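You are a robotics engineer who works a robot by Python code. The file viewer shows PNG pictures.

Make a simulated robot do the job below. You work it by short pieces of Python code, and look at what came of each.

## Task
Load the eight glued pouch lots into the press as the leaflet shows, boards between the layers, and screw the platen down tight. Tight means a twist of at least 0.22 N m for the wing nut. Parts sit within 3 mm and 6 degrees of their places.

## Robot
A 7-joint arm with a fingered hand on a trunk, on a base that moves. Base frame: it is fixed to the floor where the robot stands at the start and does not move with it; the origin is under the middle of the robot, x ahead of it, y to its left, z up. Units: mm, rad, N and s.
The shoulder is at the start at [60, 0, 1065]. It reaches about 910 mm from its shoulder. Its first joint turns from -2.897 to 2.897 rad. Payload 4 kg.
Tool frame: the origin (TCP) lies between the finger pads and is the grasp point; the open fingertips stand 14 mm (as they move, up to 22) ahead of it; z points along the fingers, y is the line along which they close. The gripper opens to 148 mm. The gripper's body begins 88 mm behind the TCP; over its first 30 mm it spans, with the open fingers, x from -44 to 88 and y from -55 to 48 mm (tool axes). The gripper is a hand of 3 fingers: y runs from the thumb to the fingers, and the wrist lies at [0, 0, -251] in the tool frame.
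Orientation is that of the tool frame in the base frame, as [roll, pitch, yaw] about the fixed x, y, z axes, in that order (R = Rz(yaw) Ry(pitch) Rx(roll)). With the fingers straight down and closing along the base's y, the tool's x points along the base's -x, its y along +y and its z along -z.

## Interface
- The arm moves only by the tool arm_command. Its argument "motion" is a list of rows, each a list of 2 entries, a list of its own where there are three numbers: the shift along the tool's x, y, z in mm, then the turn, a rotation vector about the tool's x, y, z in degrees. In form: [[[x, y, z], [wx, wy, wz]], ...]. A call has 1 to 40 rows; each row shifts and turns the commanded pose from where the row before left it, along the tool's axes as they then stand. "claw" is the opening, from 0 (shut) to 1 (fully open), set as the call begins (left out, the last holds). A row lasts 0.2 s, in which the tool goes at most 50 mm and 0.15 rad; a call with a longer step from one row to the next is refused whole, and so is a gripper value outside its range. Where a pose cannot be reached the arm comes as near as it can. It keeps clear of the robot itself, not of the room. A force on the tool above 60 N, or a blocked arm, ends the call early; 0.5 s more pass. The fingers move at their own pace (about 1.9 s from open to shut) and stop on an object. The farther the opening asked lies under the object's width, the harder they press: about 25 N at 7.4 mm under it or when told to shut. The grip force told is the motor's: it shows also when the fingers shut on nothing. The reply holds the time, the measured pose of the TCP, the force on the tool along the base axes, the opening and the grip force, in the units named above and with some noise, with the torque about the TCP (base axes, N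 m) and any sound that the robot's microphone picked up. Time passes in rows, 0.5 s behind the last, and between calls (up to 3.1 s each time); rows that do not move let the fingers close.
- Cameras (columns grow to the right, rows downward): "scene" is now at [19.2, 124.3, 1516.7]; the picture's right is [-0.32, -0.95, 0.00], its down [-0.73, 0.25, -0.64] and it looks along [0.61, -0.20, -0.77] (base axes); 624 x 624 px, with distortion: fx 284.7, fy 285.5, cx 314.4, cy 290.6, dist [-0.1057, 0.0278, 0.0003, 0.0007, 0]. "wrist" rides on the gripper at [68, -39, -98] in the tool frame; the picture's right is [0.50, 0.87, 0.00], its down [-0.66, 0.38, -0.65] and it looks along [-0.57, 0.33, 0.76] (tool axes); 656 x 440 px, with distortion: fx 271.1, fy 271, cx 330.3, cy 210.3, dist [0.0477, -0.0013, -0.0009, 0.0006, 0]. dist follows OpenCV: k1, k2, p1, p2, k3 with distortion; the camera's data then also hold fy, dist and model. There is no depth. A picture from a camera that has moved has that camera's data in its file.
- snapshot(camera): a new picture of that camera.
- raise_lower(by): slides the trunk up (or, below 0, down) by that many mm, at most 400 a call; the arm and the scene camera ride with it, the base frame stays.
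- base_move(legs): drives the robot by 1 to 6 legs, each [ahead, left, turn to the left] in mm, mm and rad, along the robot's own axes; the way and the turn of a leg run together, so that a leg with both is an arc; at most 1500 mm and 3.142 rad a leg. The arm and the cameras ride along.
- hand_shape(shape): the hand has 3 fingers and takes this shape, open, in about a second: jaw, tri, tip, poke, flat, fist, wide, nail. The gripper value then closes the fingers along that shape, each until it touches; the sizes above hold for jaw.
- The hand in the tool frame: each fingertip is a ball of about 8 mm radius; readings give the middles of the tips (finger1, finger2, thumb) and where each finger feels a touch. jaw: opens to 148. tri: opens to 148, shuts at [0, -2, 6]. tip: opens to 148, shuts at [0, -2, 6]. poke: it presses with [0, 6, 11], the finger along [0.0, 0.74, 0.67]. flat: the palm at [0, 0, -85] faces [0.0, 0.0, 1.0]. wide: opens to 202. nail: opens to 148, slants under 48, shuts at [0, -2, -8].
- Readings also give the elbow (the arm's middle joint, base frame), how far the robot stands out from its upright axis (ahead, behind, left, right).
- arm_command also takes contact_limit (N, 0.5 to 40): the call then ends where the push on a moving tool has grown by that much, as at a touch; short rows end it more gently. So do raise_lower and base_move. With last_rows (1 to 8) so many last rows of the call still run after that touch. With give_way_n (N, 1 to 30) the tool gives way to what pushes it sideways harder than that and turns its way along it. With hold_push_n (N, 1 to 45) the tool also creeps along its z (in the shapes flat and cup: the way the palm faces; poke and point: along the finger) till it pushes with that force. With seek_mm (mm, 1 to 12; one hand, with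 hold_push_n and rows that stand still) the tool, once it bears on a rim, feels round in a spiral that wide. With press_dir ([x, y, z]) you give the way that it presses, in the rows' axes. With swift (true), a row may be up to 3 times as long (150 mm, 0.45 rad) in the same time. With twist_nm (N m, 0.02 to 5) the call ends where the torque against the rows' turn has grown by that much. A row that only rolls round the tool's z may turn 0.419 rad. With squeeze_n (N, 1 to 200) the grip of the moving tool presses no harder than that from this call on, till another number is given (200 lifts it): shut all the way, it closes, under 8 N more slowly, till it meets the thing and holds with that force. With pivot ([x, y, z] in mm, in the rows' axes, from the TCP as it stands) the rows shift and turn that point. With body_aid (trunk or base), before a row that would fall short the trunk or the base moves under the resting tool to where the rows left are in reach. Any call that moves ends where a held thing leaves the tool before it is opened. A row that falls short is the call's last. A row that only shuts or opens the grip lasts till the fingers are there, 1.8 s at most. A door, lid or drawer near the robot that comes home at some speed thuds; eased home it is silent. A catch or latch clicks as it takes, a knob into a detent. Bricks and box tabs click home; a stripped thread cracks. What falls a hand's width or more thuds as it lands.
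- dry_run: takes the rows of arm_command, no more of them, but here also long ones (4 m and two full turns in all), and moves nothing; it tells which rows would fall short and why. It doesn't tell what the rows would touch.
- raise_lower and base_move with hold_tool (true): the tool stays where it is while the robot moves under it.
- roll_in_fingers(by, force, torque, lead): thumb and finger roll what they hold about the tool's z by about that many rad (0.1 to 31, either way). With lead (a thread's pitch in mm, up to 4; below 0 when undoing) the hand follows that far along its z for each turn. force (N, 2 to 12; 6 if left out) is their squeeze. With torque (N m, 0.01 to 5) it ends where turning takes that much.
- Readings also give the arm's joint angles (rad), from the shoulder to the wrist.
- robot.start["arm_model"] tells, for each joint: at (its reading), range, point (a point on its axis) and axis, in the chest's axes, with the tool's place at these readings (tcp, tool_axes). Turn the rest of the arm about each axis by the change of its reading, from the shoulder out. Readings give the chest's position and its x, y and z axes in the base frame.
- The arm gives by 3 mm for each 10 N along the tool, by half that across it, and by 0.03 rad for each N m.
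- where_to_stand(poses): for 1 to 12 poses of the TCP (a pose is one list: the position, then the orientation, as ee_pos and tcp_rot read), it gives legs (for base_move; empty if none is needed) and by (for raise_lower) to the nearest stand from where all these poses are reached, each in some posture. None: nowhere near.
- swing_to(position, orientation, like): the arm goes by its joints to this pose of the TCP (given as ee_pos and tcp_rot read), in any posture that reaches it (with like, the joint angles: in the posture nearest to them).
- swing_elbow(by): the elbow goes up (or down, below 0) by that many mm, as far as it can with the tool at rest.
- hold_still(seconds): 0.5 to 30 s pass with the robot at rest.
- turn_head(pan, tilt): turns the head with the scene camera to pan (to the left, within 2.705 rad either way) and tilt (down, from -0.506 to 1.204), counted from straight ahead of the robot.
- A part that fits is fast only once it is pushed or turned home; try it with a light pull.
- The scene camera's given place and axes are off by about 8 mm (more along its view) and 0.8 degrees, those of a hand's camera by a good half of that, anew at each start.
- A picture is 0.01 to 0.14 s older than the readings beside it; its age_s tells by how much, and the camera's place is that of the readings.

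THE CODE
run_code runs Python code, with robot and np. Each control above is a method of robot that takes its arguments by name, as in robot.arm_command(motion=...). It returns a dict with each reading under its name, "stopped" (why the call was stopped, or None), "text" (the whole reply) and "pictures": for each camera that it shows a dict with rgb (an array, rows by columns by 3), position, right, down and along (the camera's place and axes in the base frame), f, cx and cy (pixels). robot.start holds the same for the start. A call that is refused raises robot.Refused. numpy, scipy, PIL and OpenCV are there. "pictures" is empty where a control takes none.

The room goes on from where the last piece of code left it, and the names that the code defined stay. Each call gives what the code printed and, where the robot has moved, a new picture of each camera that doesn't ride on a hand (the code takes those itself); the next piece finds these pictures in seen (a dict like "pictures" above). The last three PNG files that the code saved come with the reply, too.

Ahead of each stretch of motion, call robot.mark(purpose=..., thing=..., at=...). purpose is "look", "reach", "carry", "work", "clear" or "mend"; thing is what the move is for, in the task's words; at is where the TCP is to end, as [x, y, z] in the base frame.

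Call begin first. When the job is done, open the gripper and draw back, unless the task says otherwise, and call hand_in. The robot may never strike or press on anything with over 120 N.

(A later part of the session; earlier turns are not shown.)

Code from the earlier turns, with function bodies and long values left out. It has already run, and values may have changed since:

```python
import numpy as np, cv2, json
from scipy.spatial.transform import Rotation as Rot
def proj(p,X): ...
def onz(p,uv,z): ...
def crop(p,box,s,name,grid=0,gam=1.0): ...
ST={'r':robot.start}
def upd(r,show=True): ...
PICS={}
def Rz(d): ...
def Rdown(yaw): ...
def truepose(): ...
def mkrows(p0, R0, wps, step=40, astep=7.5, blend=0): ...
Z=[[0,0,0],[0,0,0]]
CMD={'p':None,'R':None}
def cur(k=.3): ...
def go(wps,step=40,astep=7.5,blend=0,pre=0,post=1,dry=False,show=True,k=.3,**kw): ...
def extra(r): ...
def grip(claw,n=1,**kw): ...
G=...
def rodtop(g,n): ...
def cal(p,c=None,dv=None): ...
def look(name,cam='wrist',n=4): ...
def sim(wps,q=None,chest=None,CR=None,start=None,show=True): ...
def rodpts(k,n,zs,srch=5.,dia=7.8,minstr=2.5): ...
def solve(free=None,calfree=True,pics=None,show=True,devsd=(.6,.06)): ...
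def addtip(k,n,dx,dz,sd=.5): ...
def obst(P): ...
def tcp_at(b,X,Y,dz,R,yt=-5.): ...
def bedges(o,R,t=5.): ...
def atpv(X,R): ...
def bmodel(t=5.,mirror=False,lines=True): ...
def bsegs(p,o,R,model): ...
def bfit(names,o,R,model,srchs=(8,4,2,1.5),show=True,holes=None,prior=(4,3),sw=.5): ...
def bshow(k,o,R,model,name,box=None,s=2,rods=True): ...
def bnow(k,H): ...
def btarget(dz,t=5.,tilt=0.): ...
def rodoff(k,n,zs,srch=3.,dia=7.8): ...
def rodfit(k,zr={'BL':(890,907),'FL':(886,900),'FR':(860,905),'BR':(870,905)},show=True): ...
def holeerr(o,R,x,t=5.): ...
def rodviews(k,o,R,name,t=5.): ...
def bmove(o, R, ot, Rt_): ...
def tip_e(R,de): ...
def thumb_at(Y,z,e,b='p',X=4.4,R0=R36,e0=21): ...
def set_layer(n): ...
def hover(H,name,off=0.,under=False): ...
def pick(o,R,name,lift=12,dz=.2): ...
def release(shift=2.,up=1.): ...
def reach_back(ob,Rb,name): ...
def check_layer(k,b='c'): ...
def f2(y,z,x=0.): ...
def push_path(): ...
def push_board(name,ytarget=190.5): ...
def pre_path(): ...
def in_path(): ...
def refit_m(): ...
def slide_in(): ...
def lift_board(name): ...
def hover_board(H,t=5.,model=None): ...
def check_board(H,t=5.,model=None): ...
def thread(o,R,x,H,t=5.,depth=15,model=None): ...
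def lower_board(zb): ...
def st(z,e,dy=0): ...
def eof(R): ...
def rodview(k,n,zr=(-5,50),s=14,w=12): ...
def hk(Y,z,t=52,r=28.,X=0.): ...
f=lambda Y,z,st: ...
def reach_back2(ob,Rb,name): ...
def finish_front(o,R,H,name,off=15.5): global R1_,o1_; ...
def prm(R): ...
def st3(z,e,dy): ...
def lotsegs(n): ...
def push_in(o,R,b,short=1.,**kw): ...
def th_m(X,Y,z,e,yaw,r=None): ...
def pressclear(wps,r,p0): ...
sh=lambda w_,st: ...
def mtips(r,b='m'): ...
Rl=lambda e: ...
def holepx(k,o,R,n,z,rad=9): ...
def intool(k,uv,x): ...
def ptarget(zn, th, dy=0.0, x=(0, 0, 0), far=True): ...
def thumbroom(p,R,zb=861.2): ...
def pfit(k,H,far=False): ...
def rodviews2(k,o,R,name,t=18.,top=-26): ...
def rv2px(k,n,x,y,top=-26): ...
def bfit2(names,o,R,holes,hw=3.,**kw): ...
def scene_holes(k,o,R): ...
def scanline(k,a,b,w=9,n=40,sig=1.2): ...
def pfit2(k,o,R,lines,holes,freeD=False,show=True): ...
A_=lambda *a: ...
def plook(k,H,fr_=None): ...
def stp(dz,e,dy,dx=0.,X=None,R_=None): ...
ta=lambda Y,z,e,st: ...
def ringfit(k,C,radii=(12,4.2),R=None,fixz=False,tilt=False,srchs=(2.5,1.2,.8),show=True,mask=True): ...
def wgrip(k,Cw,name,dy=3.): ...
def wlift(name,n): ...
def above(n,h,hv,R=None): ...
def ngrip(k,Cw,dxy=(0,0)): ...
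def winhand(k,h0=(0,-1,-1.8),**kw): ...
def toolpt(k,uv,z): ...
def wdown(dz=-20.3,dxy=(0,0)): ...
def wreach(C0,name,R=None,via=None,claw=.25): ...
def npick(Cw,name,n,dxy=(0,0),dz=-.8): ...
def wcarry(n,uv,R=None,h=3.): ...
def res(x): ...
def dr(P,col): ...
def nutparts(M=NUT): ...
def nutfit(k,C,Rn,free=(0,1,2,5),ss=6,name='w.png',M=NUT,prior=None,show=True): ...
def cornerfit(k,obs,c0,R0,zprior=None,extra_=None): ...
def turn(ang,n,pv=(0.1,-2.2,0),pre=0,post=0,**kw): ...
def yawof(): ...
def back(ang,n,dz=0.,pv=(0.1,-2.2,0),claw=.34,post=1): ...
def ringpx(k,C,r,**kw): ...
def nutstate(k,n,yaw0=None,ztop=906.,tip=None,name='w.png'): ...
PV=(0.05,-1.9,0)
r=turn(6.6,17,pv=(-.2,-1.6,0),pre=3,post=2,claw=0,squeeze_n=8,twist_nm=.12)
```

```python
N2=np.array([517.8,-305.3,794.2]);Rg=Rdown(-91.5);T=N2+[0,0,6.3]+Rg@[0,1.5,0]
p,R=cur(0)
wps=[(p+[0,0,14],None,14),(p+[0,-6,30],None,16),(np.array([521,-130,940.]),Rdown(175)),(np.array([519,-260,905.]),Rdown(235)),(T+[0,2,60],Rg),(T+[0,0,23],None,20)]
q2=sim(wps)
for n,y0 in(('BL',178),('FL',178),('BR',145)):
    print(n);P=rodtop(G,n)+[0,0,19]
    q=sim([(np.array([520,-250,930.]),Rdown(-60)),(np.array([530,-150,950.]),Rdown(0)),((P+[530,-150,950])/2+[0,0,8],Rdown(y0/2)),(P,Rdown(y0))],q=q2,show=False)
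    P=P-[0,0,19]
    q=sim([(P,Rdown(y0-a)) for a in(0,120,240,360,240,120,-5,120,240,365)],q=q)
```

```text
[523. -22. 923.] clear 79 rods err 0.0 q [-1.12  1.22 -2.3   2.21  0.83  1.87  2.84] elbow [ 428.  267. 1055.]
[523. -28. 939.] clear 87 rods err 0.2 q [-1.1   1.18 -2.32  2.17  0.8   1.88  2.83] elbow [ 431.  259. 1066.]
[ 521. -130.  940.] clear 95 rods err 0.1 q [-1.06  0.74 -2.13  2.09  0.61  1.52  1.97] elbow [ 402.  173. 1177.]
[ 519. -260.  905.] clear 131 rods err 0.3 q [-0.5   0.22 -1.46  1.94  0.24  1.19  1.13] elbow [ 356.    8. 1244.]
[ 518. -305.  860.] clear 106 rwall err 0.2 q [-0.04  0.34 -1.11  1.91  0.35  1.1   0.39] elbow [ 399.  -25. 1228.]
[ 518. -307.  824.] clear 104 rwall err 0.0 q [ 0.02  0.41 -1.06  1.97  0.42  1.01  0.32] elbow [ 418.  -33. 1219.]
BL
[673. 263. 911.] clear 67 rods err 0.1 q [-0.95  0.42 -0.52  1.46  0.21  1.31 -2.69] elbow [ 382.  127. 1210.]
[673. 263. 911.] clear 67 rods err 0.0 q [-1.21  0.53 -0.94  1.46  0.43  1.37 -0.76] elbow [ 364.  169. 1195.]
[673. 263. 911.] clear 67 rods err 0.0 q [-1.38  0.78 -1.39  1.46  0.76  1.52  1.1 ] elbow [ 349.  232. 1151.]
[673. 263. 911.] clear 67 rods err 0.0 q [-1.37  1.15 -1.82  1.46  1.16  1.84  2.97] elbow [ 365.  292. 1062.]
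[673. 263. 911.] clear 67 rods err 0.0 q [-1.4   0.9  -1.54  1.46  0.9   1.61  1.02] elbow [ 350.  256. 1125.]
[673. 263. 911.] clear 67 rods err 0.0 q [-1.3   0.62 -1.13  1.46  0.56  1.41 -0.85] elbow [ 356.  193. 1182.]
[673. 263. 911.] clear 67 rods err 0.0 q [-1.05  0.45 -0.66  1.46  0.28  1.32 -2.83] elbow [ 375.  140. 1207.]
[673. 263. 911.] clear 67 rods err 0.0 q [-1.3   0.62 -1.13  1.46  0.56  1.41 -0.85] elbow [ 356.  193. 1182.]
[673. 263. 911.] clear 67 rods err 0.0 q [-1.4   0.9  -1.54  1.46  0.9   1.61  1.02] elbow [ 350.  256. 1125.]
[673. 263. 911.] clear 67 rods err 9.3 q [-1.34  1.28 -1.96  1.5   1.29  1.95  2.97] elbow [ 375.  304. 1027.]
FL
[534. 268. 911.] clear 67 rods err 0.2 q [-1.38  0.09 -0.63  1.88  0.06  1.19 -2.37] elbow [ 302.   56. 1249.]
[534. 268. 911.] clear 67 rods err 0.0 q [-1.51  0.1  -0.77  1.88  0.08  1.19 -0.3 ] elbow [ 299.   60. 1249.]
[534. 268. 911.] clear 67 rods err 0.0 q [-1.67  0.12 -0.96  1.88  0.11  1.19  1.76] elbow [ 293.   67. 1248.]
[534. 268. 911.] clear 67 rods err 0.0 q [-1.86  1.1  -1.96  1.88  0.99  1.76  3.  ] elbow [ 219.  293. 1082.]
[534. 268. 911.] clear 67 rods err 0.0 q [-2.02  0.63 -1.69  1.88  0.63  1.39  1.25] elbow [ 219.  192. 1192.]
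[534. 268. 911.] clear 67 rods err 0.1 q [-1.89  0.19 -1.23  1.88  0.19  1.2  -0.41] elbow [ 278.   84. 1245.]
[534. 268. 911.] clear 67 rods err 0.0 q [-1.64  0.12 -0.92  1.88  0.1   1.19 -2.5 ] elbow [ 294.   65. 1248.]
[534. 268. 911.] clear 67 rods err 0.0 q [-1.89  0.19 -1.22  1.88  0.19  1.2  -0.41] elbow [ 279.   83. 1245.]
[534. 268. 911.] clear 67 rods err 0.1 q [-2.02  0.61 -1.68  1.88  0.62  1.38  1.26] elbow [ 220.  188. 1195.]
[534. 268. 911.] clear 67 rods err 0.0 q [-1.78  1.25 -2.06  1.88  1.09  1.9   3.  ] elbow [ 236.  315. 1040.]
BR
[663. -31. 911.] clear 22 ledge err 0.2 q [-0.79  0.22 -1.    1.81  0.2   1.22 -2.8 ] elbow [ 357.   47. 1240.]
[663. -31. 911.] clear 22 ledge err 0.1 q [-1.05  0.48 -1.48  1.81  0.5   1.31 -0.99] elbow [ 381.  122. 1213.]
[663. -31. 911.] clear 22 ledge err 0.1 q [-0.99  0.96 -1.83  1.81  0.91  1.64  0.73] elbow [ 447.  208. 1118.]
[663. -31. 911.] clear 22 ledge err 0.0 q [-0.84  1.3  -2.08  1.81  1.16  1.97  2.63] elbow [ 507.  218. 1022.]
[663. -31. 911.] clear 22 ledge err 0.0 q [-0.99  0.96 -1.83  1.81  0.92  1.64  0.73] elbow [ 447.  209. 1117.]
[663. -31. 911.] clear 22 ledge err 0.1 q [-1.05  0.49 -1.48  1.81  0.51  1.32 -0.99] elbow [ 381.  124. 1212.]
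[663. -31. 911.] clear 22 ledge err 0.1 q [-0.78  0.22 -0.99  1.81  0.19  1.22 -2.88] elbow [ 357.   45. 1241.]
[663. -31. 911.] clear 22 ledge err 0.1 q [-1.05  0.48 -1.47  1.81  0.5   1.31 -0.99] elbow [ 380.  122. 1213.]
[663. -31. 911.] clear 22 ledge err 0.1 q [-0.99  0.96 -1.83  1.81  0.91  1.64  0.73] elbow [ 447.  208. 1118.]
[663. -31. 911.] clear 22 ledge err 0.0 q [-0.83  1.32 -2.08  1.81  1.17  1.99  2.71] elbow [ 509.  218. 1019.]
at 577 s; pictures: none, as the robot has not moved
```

```python
robot.mark(purpose='clear',thing='wing nut',at=(p+[0,-6,30]).tolist())
grip(.3,n=1);look('Nr1',n=8)
r=go(wps[:2],k=0,post=0,show=False)
robot.mark(purpose='reach',thing='wing nut',at=T.tolist())
r=go(wps[2:],step=36,astep=8.2,blend=1,post=2,claw=.205)
look('Na',n=8);c,Rn=nutfit('Na',N2,Rz(-1.6),free=(0,1,5))
crop(PICS['Nr1'],(275,135,365,230),10,'w2.png',5,gam=.6)
```

```text
pos [521.8 -23.1 910.9] rpy [-3.138, 0.0, -2.607] F [0.2, -0.3, -0.2] T [0.0, -0.03, -0.01] w 44.0 g 0.2 stop None
  tips [[25.4, 14.6, 5.6], [-26.7, 14.8, 5.5], [-0.2, -30.7, 4.7]]
  > mean force: [-0.63, 1.04, -0.04]
  > joints allow a turn about the tool's z of: [0.175, -6.283]
  > joints allow a turn about the tool's z of: [0.175, -6.283]
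pos [ 517.3 -306.9  823. ] rpy [-3.138, 0.004, -0.024] F [-0.7, -0.4, 0.3] T [-0.01, 0.03, -0.01] w 31.3 g 0.1 stop None
  true [ 516.61 -307.21  822.72] err [-1.15 -0.41 -0.78] [ 0.14  0.18 -0.13] rows 24
  > mean force: [-0.13, -0.08, -0.19]
  > joints allow a turn about the tool's z of: [3.316, -3.665]
Na nut [ 516.71 -307.15  794.2 ] yaw 4.9 axis [0. 0. 1.] in tool [ 0.19  0.   28.52] axis t [-0. -0. -1.]
at 585 s; pictures: scene, w.png, w2.png
```

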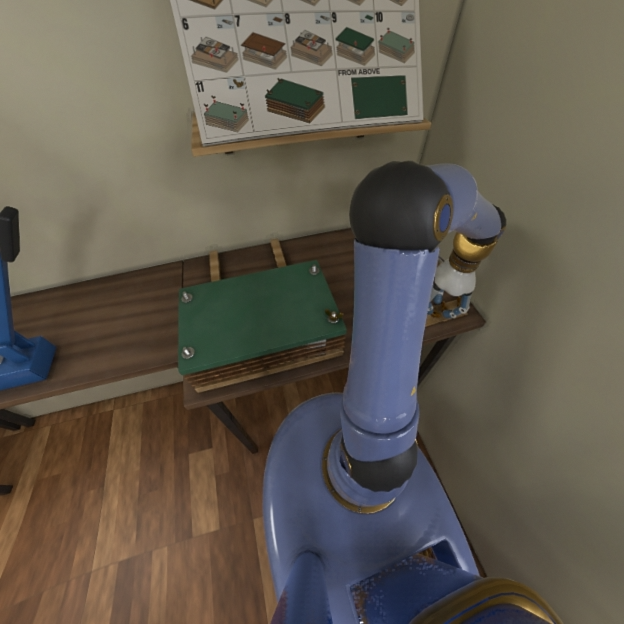

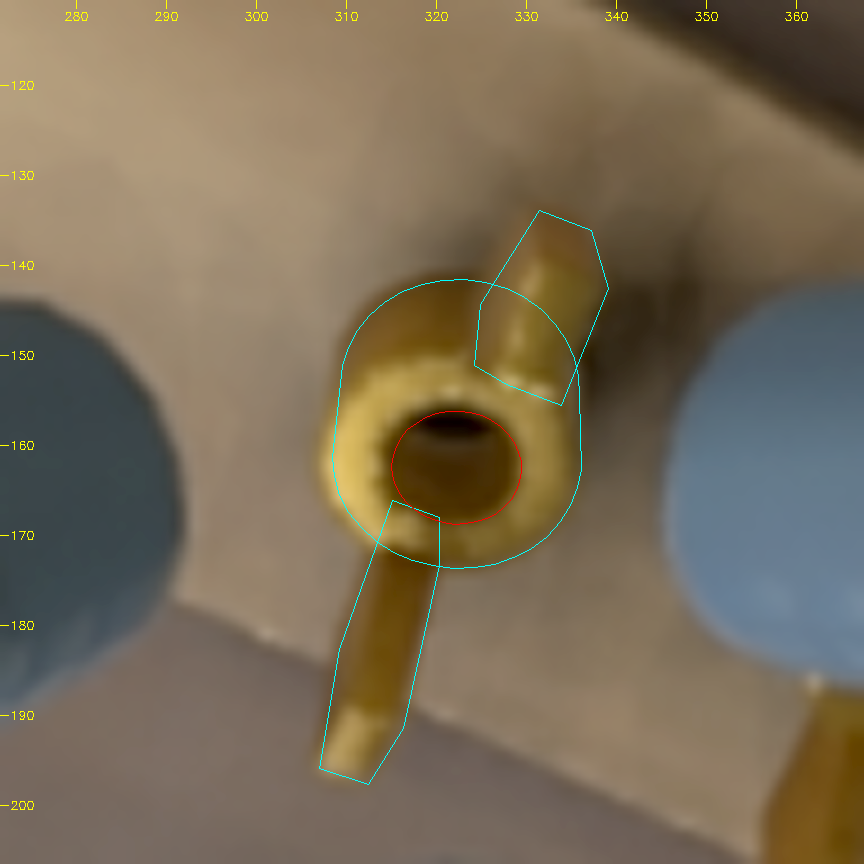

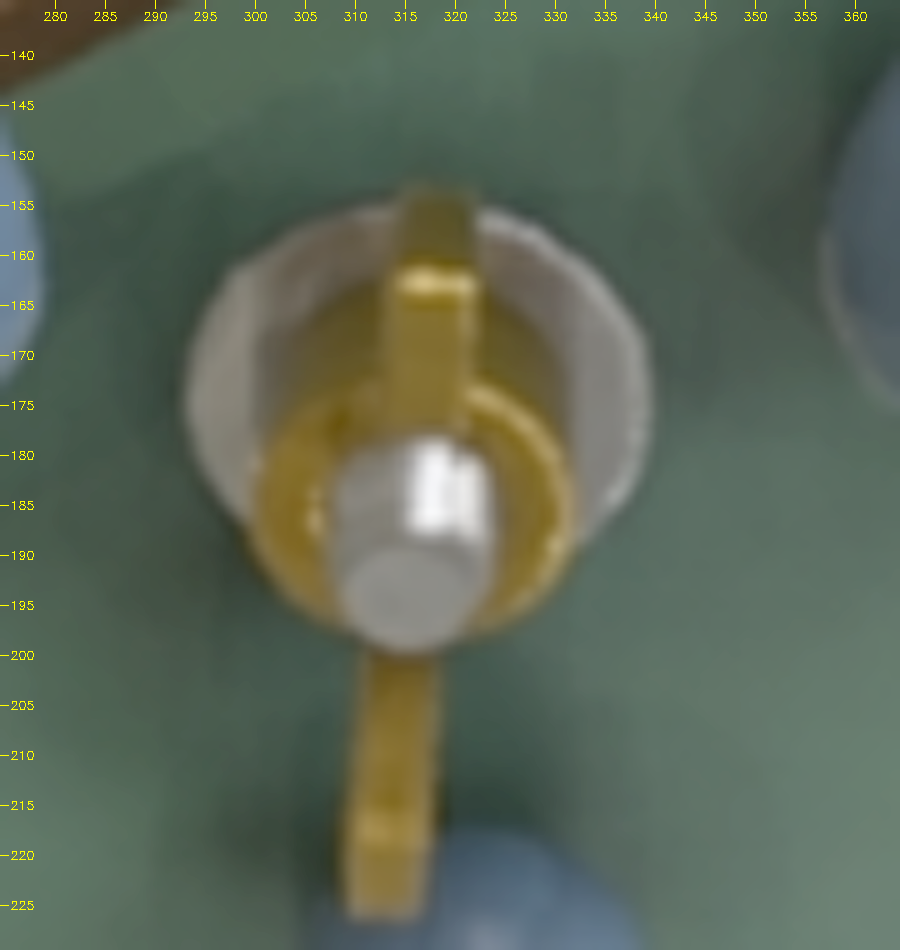

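```python
def nutpick(c,yaw,n,hy=-90,k='Na'):
    Rg=Rdown(yaw+hy);T=np.r_[c[:2],800.9]+Rg@[0,1.6,0]
    p,R=cur(0);d=T-PICS[k]['tcp'];print('move',d)
    r=go([(p+[d[0],d[1],-11],Rg,11),(p+d,None,5)],k=0,post=0,contact_limit=3)
    r=grip(0,n=3,squeeze_n=8)
    robot.mark(purpose='carry',thing='wing nut',at=(rodtop(G,n)+[0,0,2]).tolist())
    p,R=cur(0);r=go([(p+[0,0,6],None,6),(p+[0,0,24],None,10)],k=0,pre=1,post=1);print(r['fingertips'])
    look('Ng',n=10);crop(PICS['Ng'],(285,150,355,230),12,'w.png',5,gam=.65)
c=onz(cal(PICS['Na']),[[321.4,161.8]],794.2)[0];print(c)
nutpick(c,4.9,'BL')
```

```text
[ 516.94 -306.51  794.2 ]
move [  0.47  -0.89 -21.82]
pos [ 517.2 -308.7  800.9] rpy [-3.14, 0.002, 0.08] F [0.8, -0.4, 0.0] T [-0.02, 0.02, 0.02] w 31.3 g 0.0 stop None
  true [ 516.   -307.91  801.23] err [-2.23 -0.22 -0.45] [ 0.16  0.31 -0.33] rows 5
  > joints allow a turn about the tool's z of: [3.316, -3.491]
pos [ 517.2 -308.4  800.7] rpy [-3.14, 0.002, 0.08] F [-0.3, 0.2, 0.1] T [-0.02, 0.0, 0.01] w 15.0 g 5.6 stop None
  tips [[11.7, 7.0, 4.6], [-9.7, 6.7, 4.4], [-0.2, -15.0, 5.0]]
  > mean force: [0.18, 0.09, 0.14]
  > touch: [[8.7, 4.1, 5.5], [-3.6, 3.3, 5.4], [1.8, -9.7, 4.7]]
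  > joints allow a turn about the tool's z of: [3.316, -3.491]
pos [ 516.7 -308.2  823.6] rpy [3.141, 0.002, 0.089] F [0.1, 1.1, 0.5] T [0.02, -0.02, -0.01] w 13.8 g 5.9 stop None
  true [ 517.76 -307.93  823.62] err [-0.47 -0.24 -2.05] [0.01 0.12 0.08] rows 5
  > touch: [[7.6, 3.5, 6.2], [-3.4, 2.9, 5.2], [2.0, -10.7, 6.2]]
  > joints allow a turn about the tool's z of: [3.316, -3.491]
[[12.3, 7.3, 5.7], [-10.0, 5.2, 4.9], [-0.3, -15.5, 6.3]]
at 589 s; pictures: scene, w.png
```

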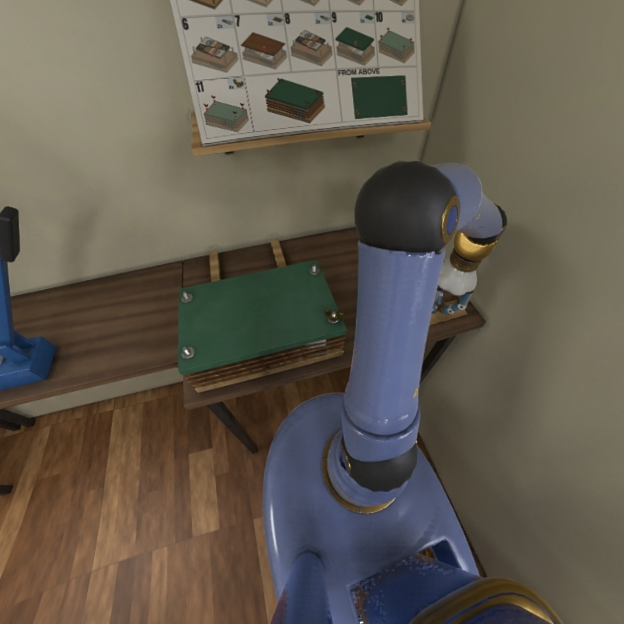

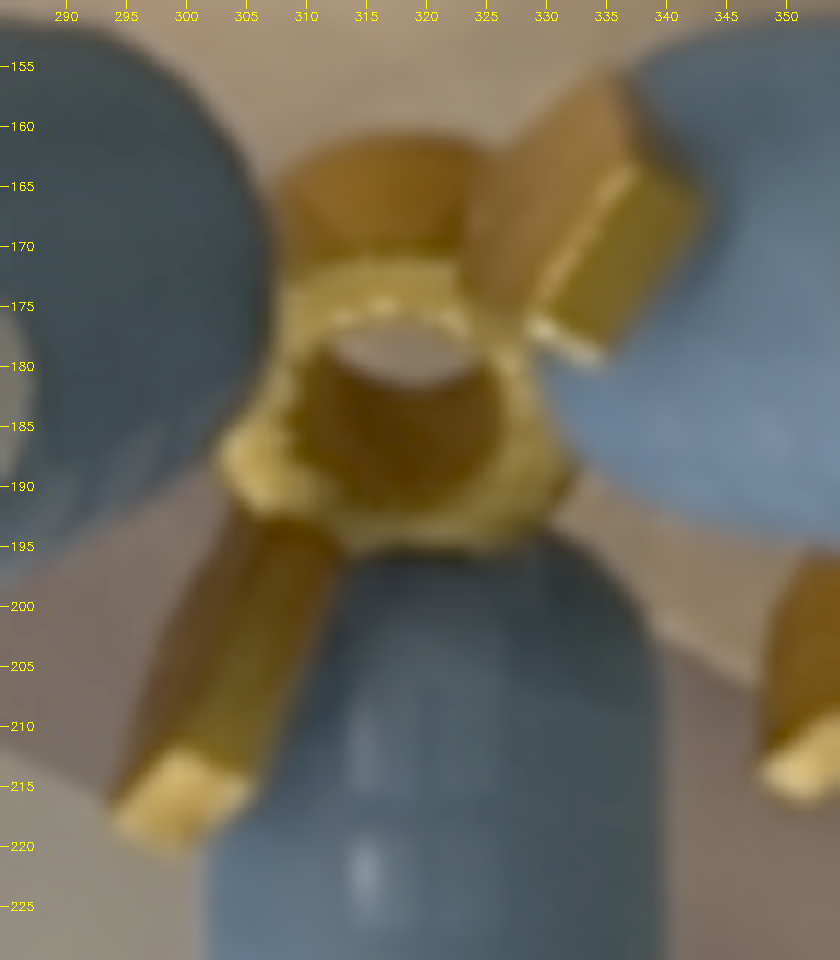

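```python
hv=np.array([0.1,-2.1,15.9])
def nutcarry(n,yaw,y0):
    R1=Rdown(yaw);P=rodtop(G,n)+[0,0,4.5]-R1@hv;p,_=cur(0)
    a=p+[0,3,30];b=np.array([p[0]+4,p[1]+60,915.]);c=np.array([p[0]+(P[0]-p[0])*.3,-150,952.]);d=P[:2]-c[:2];d/=np.linalg.norm(d);e=P+[*(-d*22),17];m=(c+e)/2
    L=np.cumsum([np.linalg.norm(b-a),np.linalg.norm(c-b),np.linalg.norm(m-c),np.linalg.norm(e-m)]);Y=y0+(yaw-y0)*L/L[-1]
    wps=[(a,None,20),(b,Rdown(Y[0])),(c,Rdown(Y[1])),(m,Rdown(Y[2])),(e,R1),(P+[0,0,8],None,14),(P,None,5)]
    sim(wps);rows=mkrows(*cur(0),wps,32,8.4,1);print(len(rows))
    if len(rows)>37:
        upd(robot.arm_command(motion=rows[:6]));rows=rows[6:]
    r=upd(robot.arm_command(motion=rows+[Z]*3));extra(r);CMD['p'],CMD['R']=P,R1;print(r['fingertips'],truepose()[0]-P)
    look('Nb',n=10);crop(PICS['Nb'],(290,135,350,228),11,'w.png',5,gam=.6)
nutcarry('BL',178,-85)
```

```text
[ 518. -305.  856.] clear 104 rwall err 0.3 q [-0.01  0.33 -1.06  1.92  0.32  1.08  0.3 ] elbow [ 394.  -30. 1228.]
[ 522. -248.  915.] clear 110 rwall err 0.2 q [-0.2   0.02 -0.99  1.94  0.02  1.19  0.05] elbow [ 303.  -23. 1252.]
[ 564. -150.  952.] clear 115 ledge err 0.1 q [-0.41 -0.12 -0.81  1.92 -0.09  1.3  -0.38] elbow [ 266.  -29. 1253.]
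[615.  46. 950.] clear 71 ledge err 0.1 q [-0.76 -0.03 -0.61  1.87 -0.02  1.3  -1.41] elbow [ 297.   -1. 1253.]
[666. 242. 949.] clear 41 ledge err 0.1 q [-0.81  0.33 -0.36  1.44  0.12  1.39 -2.65] elbow [ 376.   96. 1223.]
[671. 263. 940.] clear 68 ledge err 0.2 q [-0.83  0.39 -0.35  1.39  0.13  1.38 -2.63] elbow [ 385.  109. 1215.]
[671. 263. 932.] clear 76 ledge err 0.1 q [-0.83  0.39 -0.34  1.42  0.13  1.36 -2.63] elbow [ 386.  110. 1214.]
39
pos [ 521.6 -259.9  903.4] rpy [3.139, 0.001, 0.594] F [0.4, -0.7, -0.7] T [-0.01, 0.01, 0.0] w 13.8 g 8.5 stop None
pos [671.9 261.2 931.6] rpy [3.136, 0.007, -1.609] F [0.4, 0.2, -0.9] T [0.01, 0.0, -0.01] w 13.8 g 7.7 stop None
  > mean force: [-0.27, 0.21, -0.08]
  > touch: [[8.5, 2.6, 5.2], [-4.1, 2.5, 5.3], [1.2, -9.8, 5.1]]
  > joints allow a turn about the tool's z of: [6.283, -0.349]
[[12.2, 5.9, 4.3], [-8.6, 5.3, 5.7], [-0.1, -14.9, 5.1]] [-0.65 -1.13 -0.75]
at 598 s; pictures: scene, w.png
```

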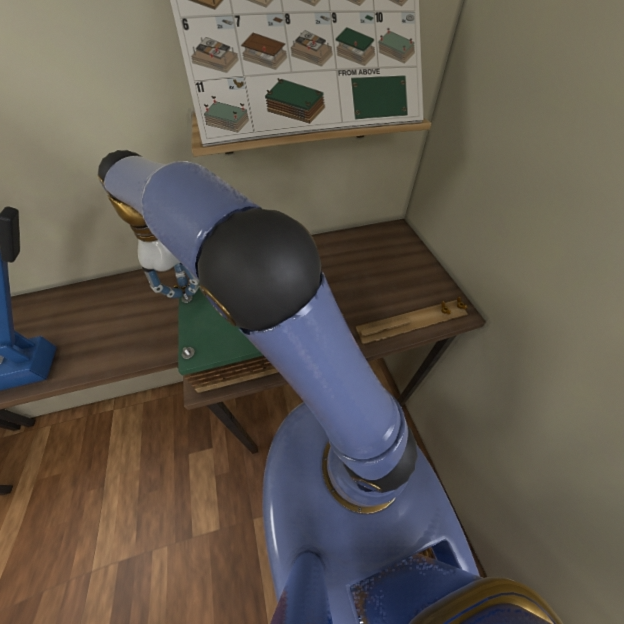

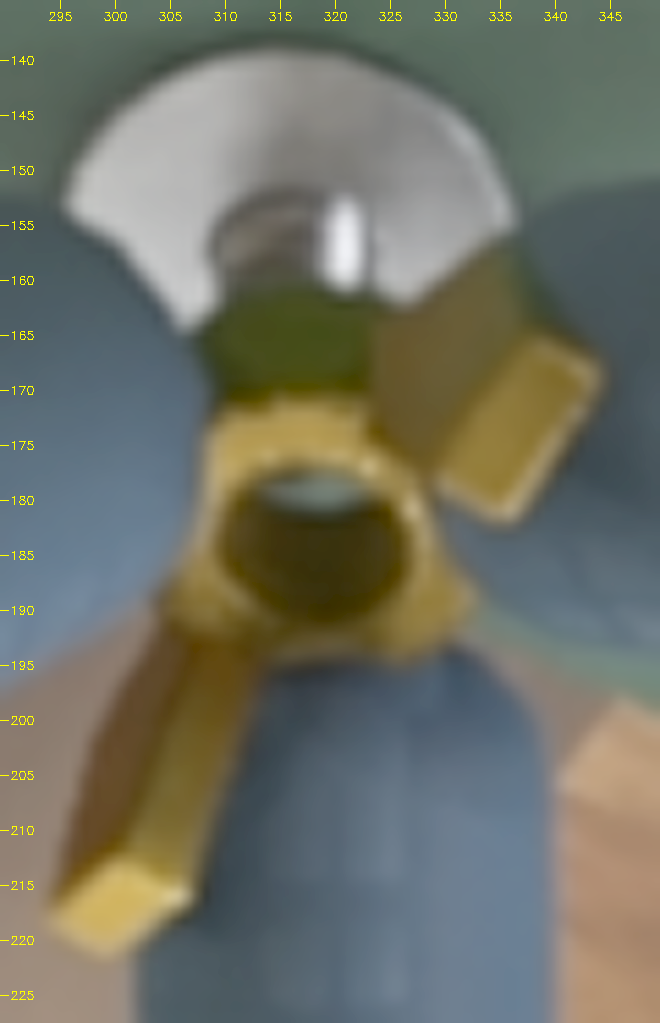

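```python
def nutoff(k,rodpx,basepx,zt=15.9):
    p,R=PICS[k]['tcp'],PICS[k]['R'];q=cal(PICS[k]);dz=(p[2]-ST['r']['ee_pos'][2])/2
    rod=onz(q,[rodpx],893.8+dz)[0];b=toolpt(k,basepx,zt);d=(rod-(p+R@b))[:2]
    print('rod',rod,'base in tool',b,'offset',d,'gap',(p+R@b)[2]-dz-911.2,'tip px',proj(q,np.r_[rod[:2],911.2+dz]));return d,b
d,b=nutoff('Nb',(316.3,157.7),(318.4,174.1))
```

```text
rod [672.83 265.72 893.41] base in tool [ 0.   -1.88 15.9 ] offset [0.41 3.59] gap 4.109998857741402 tip px [[315.07 174.48]]
at 598 s; pictures: none, as the robot has not moved
```

```python
def nutdown(dxy,n):
    p,R=cur(0);z0=(truepose()[0][2]+ST['r']['ee_pos'][2])/2;p=p+[dxy[0],dxy[1],0]
    r=go([(p+[0,0,-1.5],None),(p+[0,0,924-z0],None,2),(p+[0,0,912.5-z0],None,3.5)],k=0,post=1,contact_limit=2.5)
    print(r['fingertips']);look('Nd2',n=10);crop(PICS['Nd2'],(290,135,350,228),11,'w.png',5,gam=.6)
nutdown((.6,3.2),'BL')
```

```text
pos [671.4 265.5 913. ] rpy [3.138, 0.007, -1.609] F [-0.1, 1.3, 1.0] T [-0.01, 0.0, 0.01] w 13.9 g 8.3 stop stopped in row 9: the force on the tool changed by as much as was asked; the commanded pose now lies on the row's line, as far along as the tool got
  true [671.56 267.44 913.4 ] err [-0.25  1.01  0.53] [ 0.42  0.14 -0.17] rows 9
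  > touch: [[8.0, 2.7, 5.5], [-3.7, 2.0, 5.0], [2.6, -10.0, 6.0]]
  > joints allow a turn about the tool's z of: [6.283, -0.349]
  > stopped in row 9: the force on the tool changed by as much as was asked; the commanded pose now lies on the row's line, as far along as the tool got
[[12.2, 5.9, 4.3], [-10.1, 4.9, 4.4], [-0.1, -14.9, 5.1]]
at 600 s; pictures: scene, w.png
```

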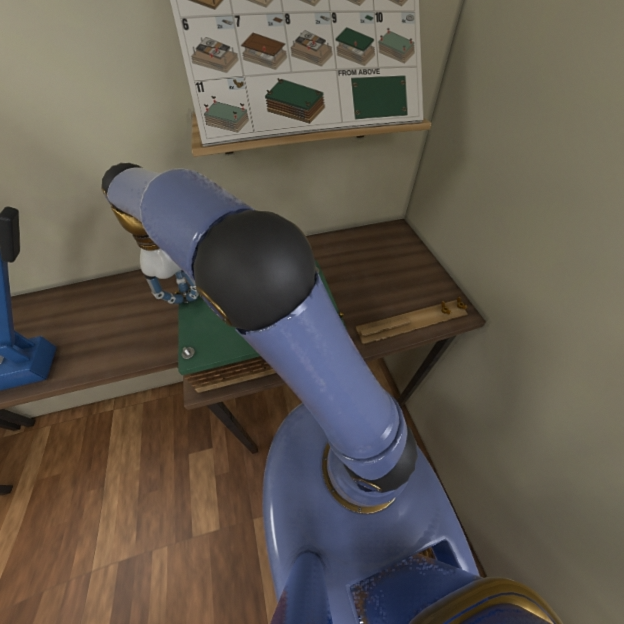

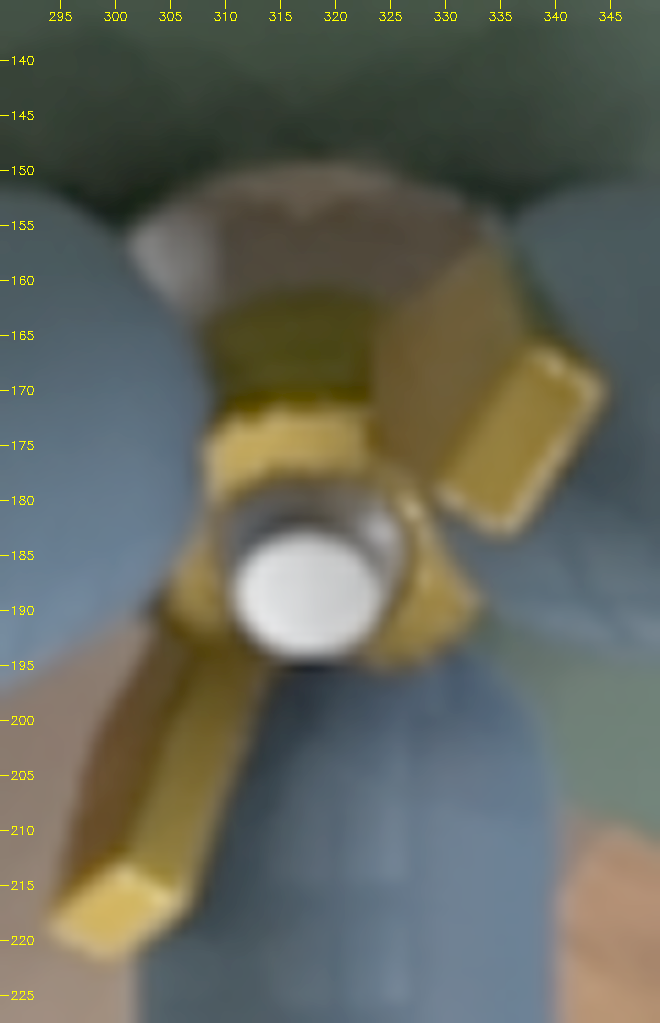

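```python
def start_thread(n,ang=6.25,pv=(0,-1.9,0)):
    robot.mark(purpose='work',thing='wing nut',at=(rodtop(G,n)+[0,0,-1]).tolist())
    r=turn(ang,16,pv=pv,pre=1,hold_push_n=3,twist_nm=.12)
    if r['stopped']: return r
    r=upd(robot.arm_command(motion=[[[0,0,-1.5],[0,0,0]]]*2+[Z]*2));extra(r);print(r['fingertips'])
    look('Ng2',n=10);crop(PICS['Ng2'],(285,135,355,228),10,'w.png',5,gam=.6);return r
r=start_thread('BL')
```

```text
pos [672.  264.9 910.5] rpy [-3.139, 0.012, -1.575] F [1.1, 1.0, 2.9] T [-0.02, -0.02, 0.03] w 13.3 g 8.1 stop None
  > touch: [[8.9, 3.0, 6.4], [-6.4, 2.5, 4.7], [2.2, -10.0, 4.7]]
  > joints allow a turn about the tool's z of: [0.0, -6.283]
  tips [[11.8, 7.2, 5.7], [-10.1, 4.9, 4.4], [-0.1, -14.9, 5.1]] q [-1.407, 0.977, -1.637, 1.464, 0.995, 1.682, 3.033] yaw 177.8 -> 179.8
pos [671.4 265.8 912.6] rpy [-3.14, 0.009, -1.573] F [0.3, -1.2, -3.5] T [-0.04, 0.03, 0.04] w 13.1 g 8.1 stop None
  > mean force: [-0.17, -1.37, -3.55]
  > touch: [[8.1, 3.3, 5.5], [-6.4, 2.4, 4.2], [1.7, -10.3, 4.5]]
  > joints allow a turn about the tool's z of: [0.0, -6.283]
[[11.8, 7.2, 5.7], [-10.3, 4.7, 6.1], [-0.1, -14.9, 5.1]]
at 605 s; pictures: scene, w.png
```

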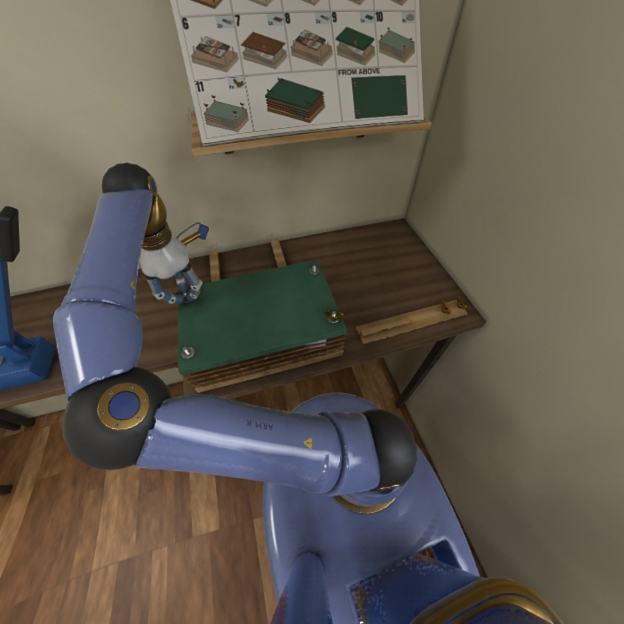

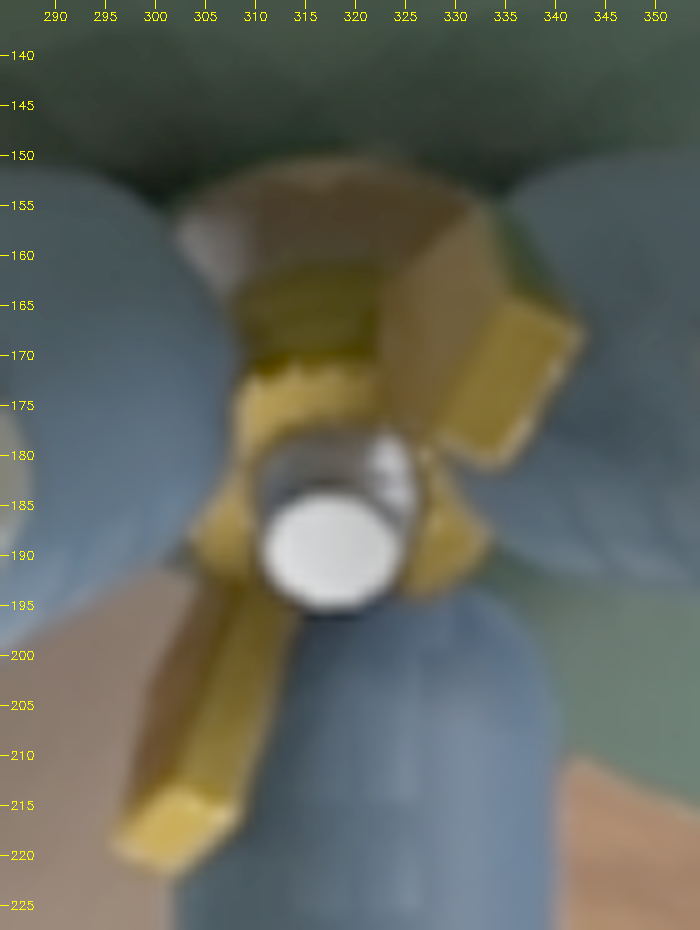

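```python
PV=(0,-1.9,0)
r=back(np.radians(360),16,dz=2.6,pv=PV)
look('Nh2',n=10);c,y=nutstate('Nh2','BL',ztop=906.7,name=None);crop(PICS['Nh2'],(275,135,365,230),10,'w.png',5,gam=.6);print(PICS['Nh2']['tcp'])
```

```text
pos [671.9 266.  911. ] rpy [3.138, 0.007, -1.572] F [-0.2, -0.3, -0.2] T [0.01, -0.02, -0.01] w 50.0 g 0.1 stop None
  > joints allow a turn about the tool's z of: [6.283, -0.349]
  q [-0.911, 0.417, -0.461, 1.454, 0.194, 1.314, -2.705] yaw 179.9
Nh2 nut at [671.54 267.79 906.7 ] yaw 111.4 rel to tool x 21.5 in tool [-1.2  -1.08  5.45]
[670.49 266.57 912.15]
at 609 s; pictures: scene, w.png
```

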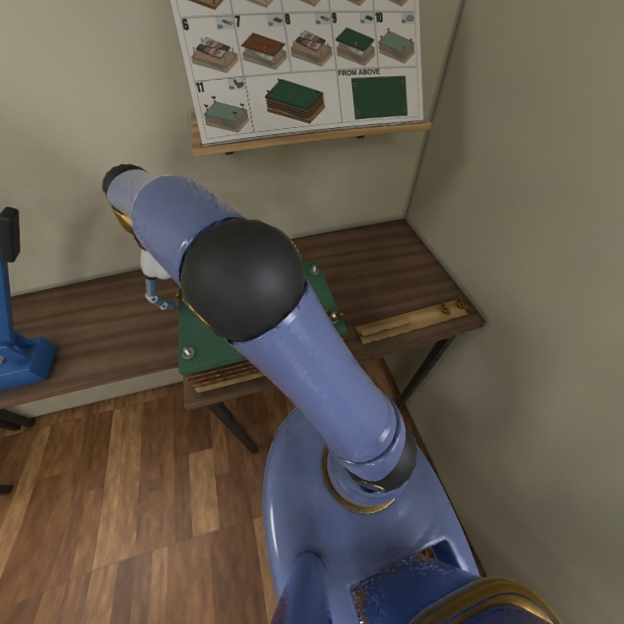

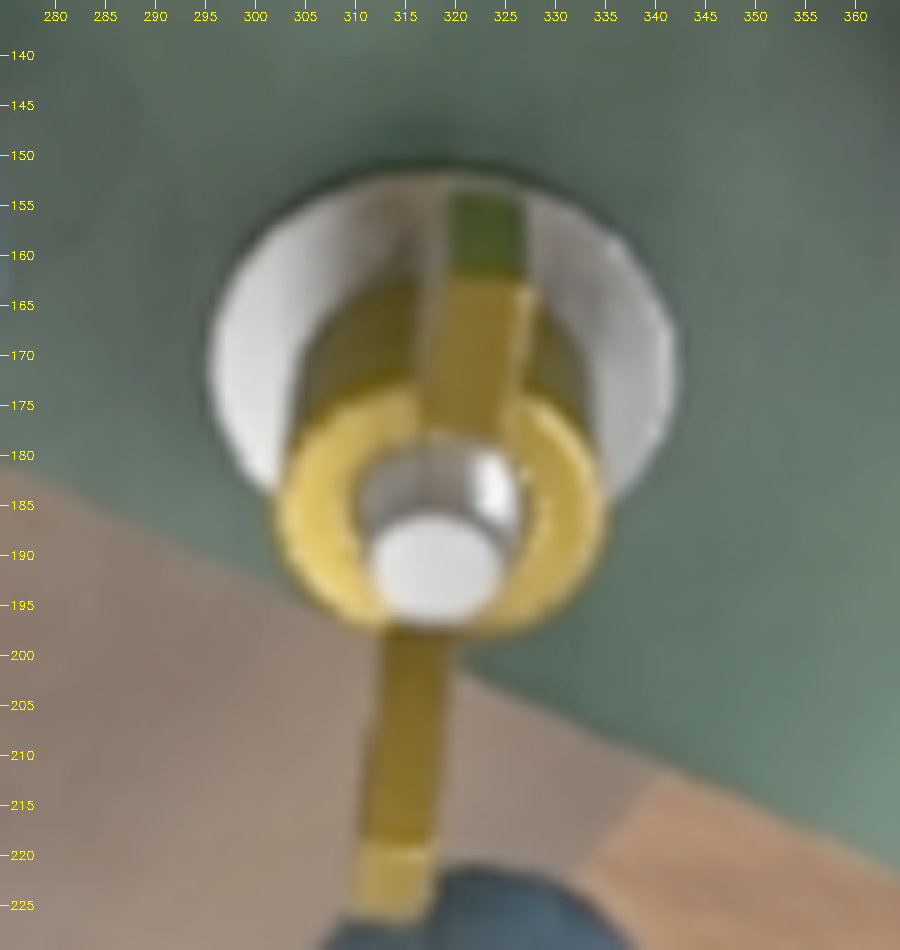

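```python
def back(ang,n,dz=0.,pv=(0.1,-2.2,0),claw=.34,post=1):
    rows=[[[0,0,dz],[0,0,0]],Z,Z]+[[[0,0,0],[0,0,-float(np.degrees(ang)/n)]]]*n+[Z]*post
    r=upd(robot.arm_command(motion=rows,pivot=list(pv),claw=claw));CMD['p']=None;extra(r);print('  q',r['joint angles'],'yaw',yawof());return r
PV=(-.2,-1.6,0)
r=upd(robot.arm_command(motion=[[[0,0,0],[0,0,-16]]],pivot=list(PV)));extra(r)
r=turn(np.radians(374),17,pv=PV,pre=3,post=1,claw=0,squeeze_n=8,twist_nm=.1)
look('Ni',n=10);crop(PICS['Ni'],(275,135,365,230),10,'w.png',5,gam=.6);print(PICS['Ni']['tcp'])
```

```text
pos [672.3 264.6 912.4] rpy [-3.14, 0.01, -1.296] F [0.4, 0.3, 1.0] T [-0.03, -0.04, -0.05] w 50.0 g 0.1 stop None
  > joints allow a turn about the tool's z of: [6.283, 0.0]
pos [671.6 262.7 911.3] rpy [-3.14, 0.001, -1.544] F [1.5, -8.1, 0.1] T [-0.09, -0.02, 0.0] w 12.9 g 8.0 stop None
  > touch: [[5.5, 1.8, 5.1], [-10.9, 3.5, 5.4], [-1.0, -9.0, 5.8]]
  > joints allow a turn about the tool's z of: [0.0, -6.283]
  tips [[11.0, 4.3, 5.8], [-10.9, 7.9, 5.5], [-0.4, -13.8, 5.9]] q [-1.401, 1.03, -1.691, 1.466, 1.04, 1.724, 2.974] yaw -164.3 -> -178.5
[671.82 262.82 910.94]
at 616 s; pictures: scene, w.png
```

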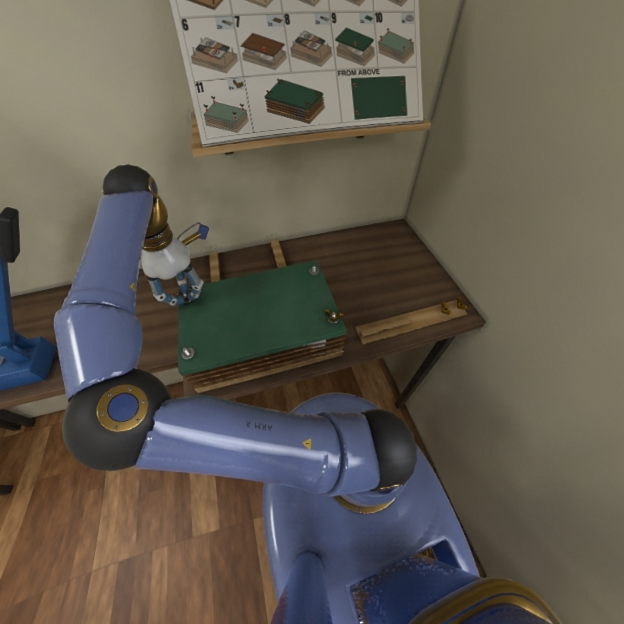

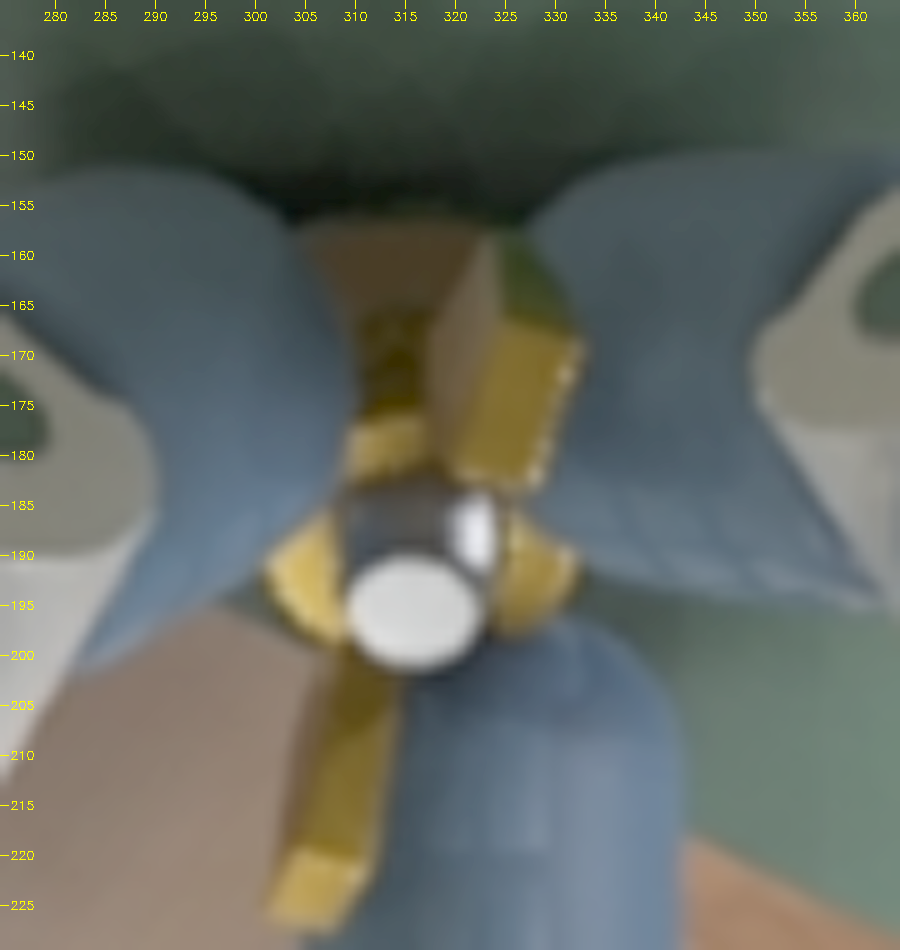

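```python
r=back(np.radians(373),16,dz=1.2,pv=PV)
look('Nh2',n=10);c,y=nutstate('Nh2','BL',ztop=905.5,name=None);crop(PICS['Nh2'],(275,135,365,230),10,'w.png',5,gam=.6);print(PICS['Nh2']['tcp'])
```

```text
pos [671.3 264.8 909.4] rpy [3.138, 0.005, -1.309] F [0.0, 0.2, 0.0] T [0.04, 0.01, -0.04] w 50.4 g 0.1 stop None
  > joints allow a turn about the tool's z of: [6.283, -0.175]
  q [-0.885, 0.414, -0.424, 1.457, 0.178, 1.311, -2.957] yaw -165.0
Nh2 nut at [673.33 265.56 905.5 ] yaw 103.5 rel to tool x -1.4 in tool [ 0.42 -1.56  4.07]
[671.74 265.55 909.58]
at 620 s; pictures: scene, w.png
```

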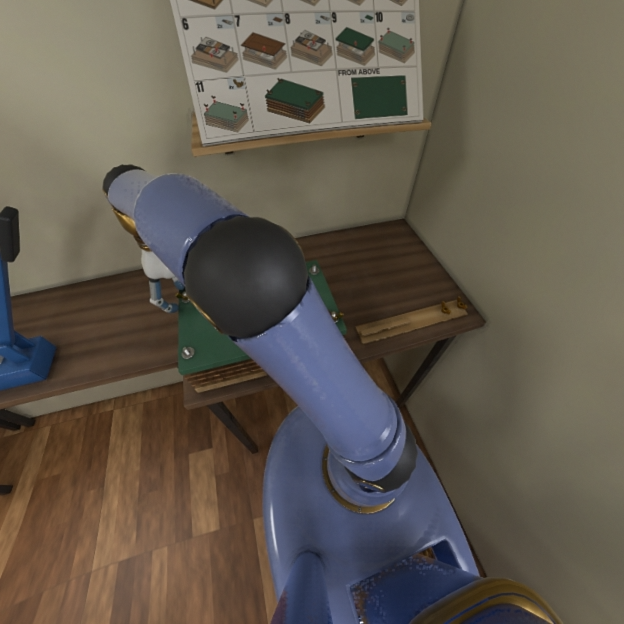

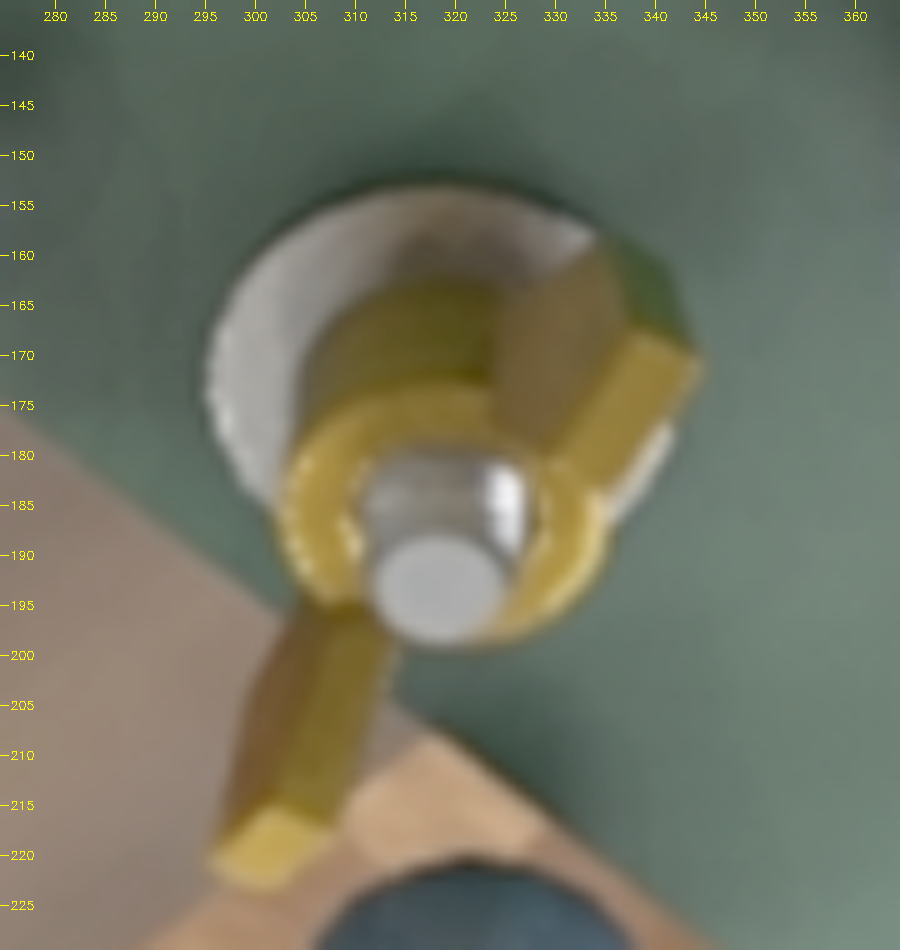

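```python
def stroke(ang,pv,dw=(0,0,0),n=17,**kw):
    R=Rot.from_euler('xyz',ST['r']['tcp_rot']).as_matrix()
    rows=[[(R.T@np.array(dw,float)).round(2).tolist(),[0,0,0]],Z,Z]+[[[0,0,0],[0,0,float(ang/n)]]]*n+[Z]*2
    y0=yawof();r=upd(robot.arm_command(motion=rows,pivot=list(pv),claw=0,**kw));CMD['p']=None;extra(r)
    print('  tips',r['fingertips'],'q',r['joint angles'],'yaw',y0,'->',yawof())
    look('Ni',n=10);crop(PICS['Ni'],(275,135,365,230),10,'w.png',5,gam=.6);print(PICS['Ni']['tcp']);return r
r=stroke(372,(0,-1.6,0),dw=(0,1.,.6),squeeze_n=8,twist_nm=.1)
```

```text
pos [671.7 265.2 911.2] rpy [3.138, 0.005, -1.526] F [-0.3, -3.9, -0.3] T [-0.05, 0.02, 0.02] w 16.4 g 8.0 stop None
  > mean force: [0.28, -2.85, 0.01]
  > touch: [[7.9, 4.3, 6.9], [-4.1, 3.7, 4.6], [5.3, -11.7, 4.5]]
  > joints allow a turn about the tool's z of: [0.175, -6.283]
  tips [[10.9, 7.8, 6.6], [-10.6, 3.2, 3.3], [0.8, -15.3, 5.5]] q [-1.396, 1.025, -1.679, 1.454, 1.04, 1.728, 2.967] yaw -165.0 -> -177.4
[672.59 267.07 910.13]
at 624 s; pictures: scene, w.png
```

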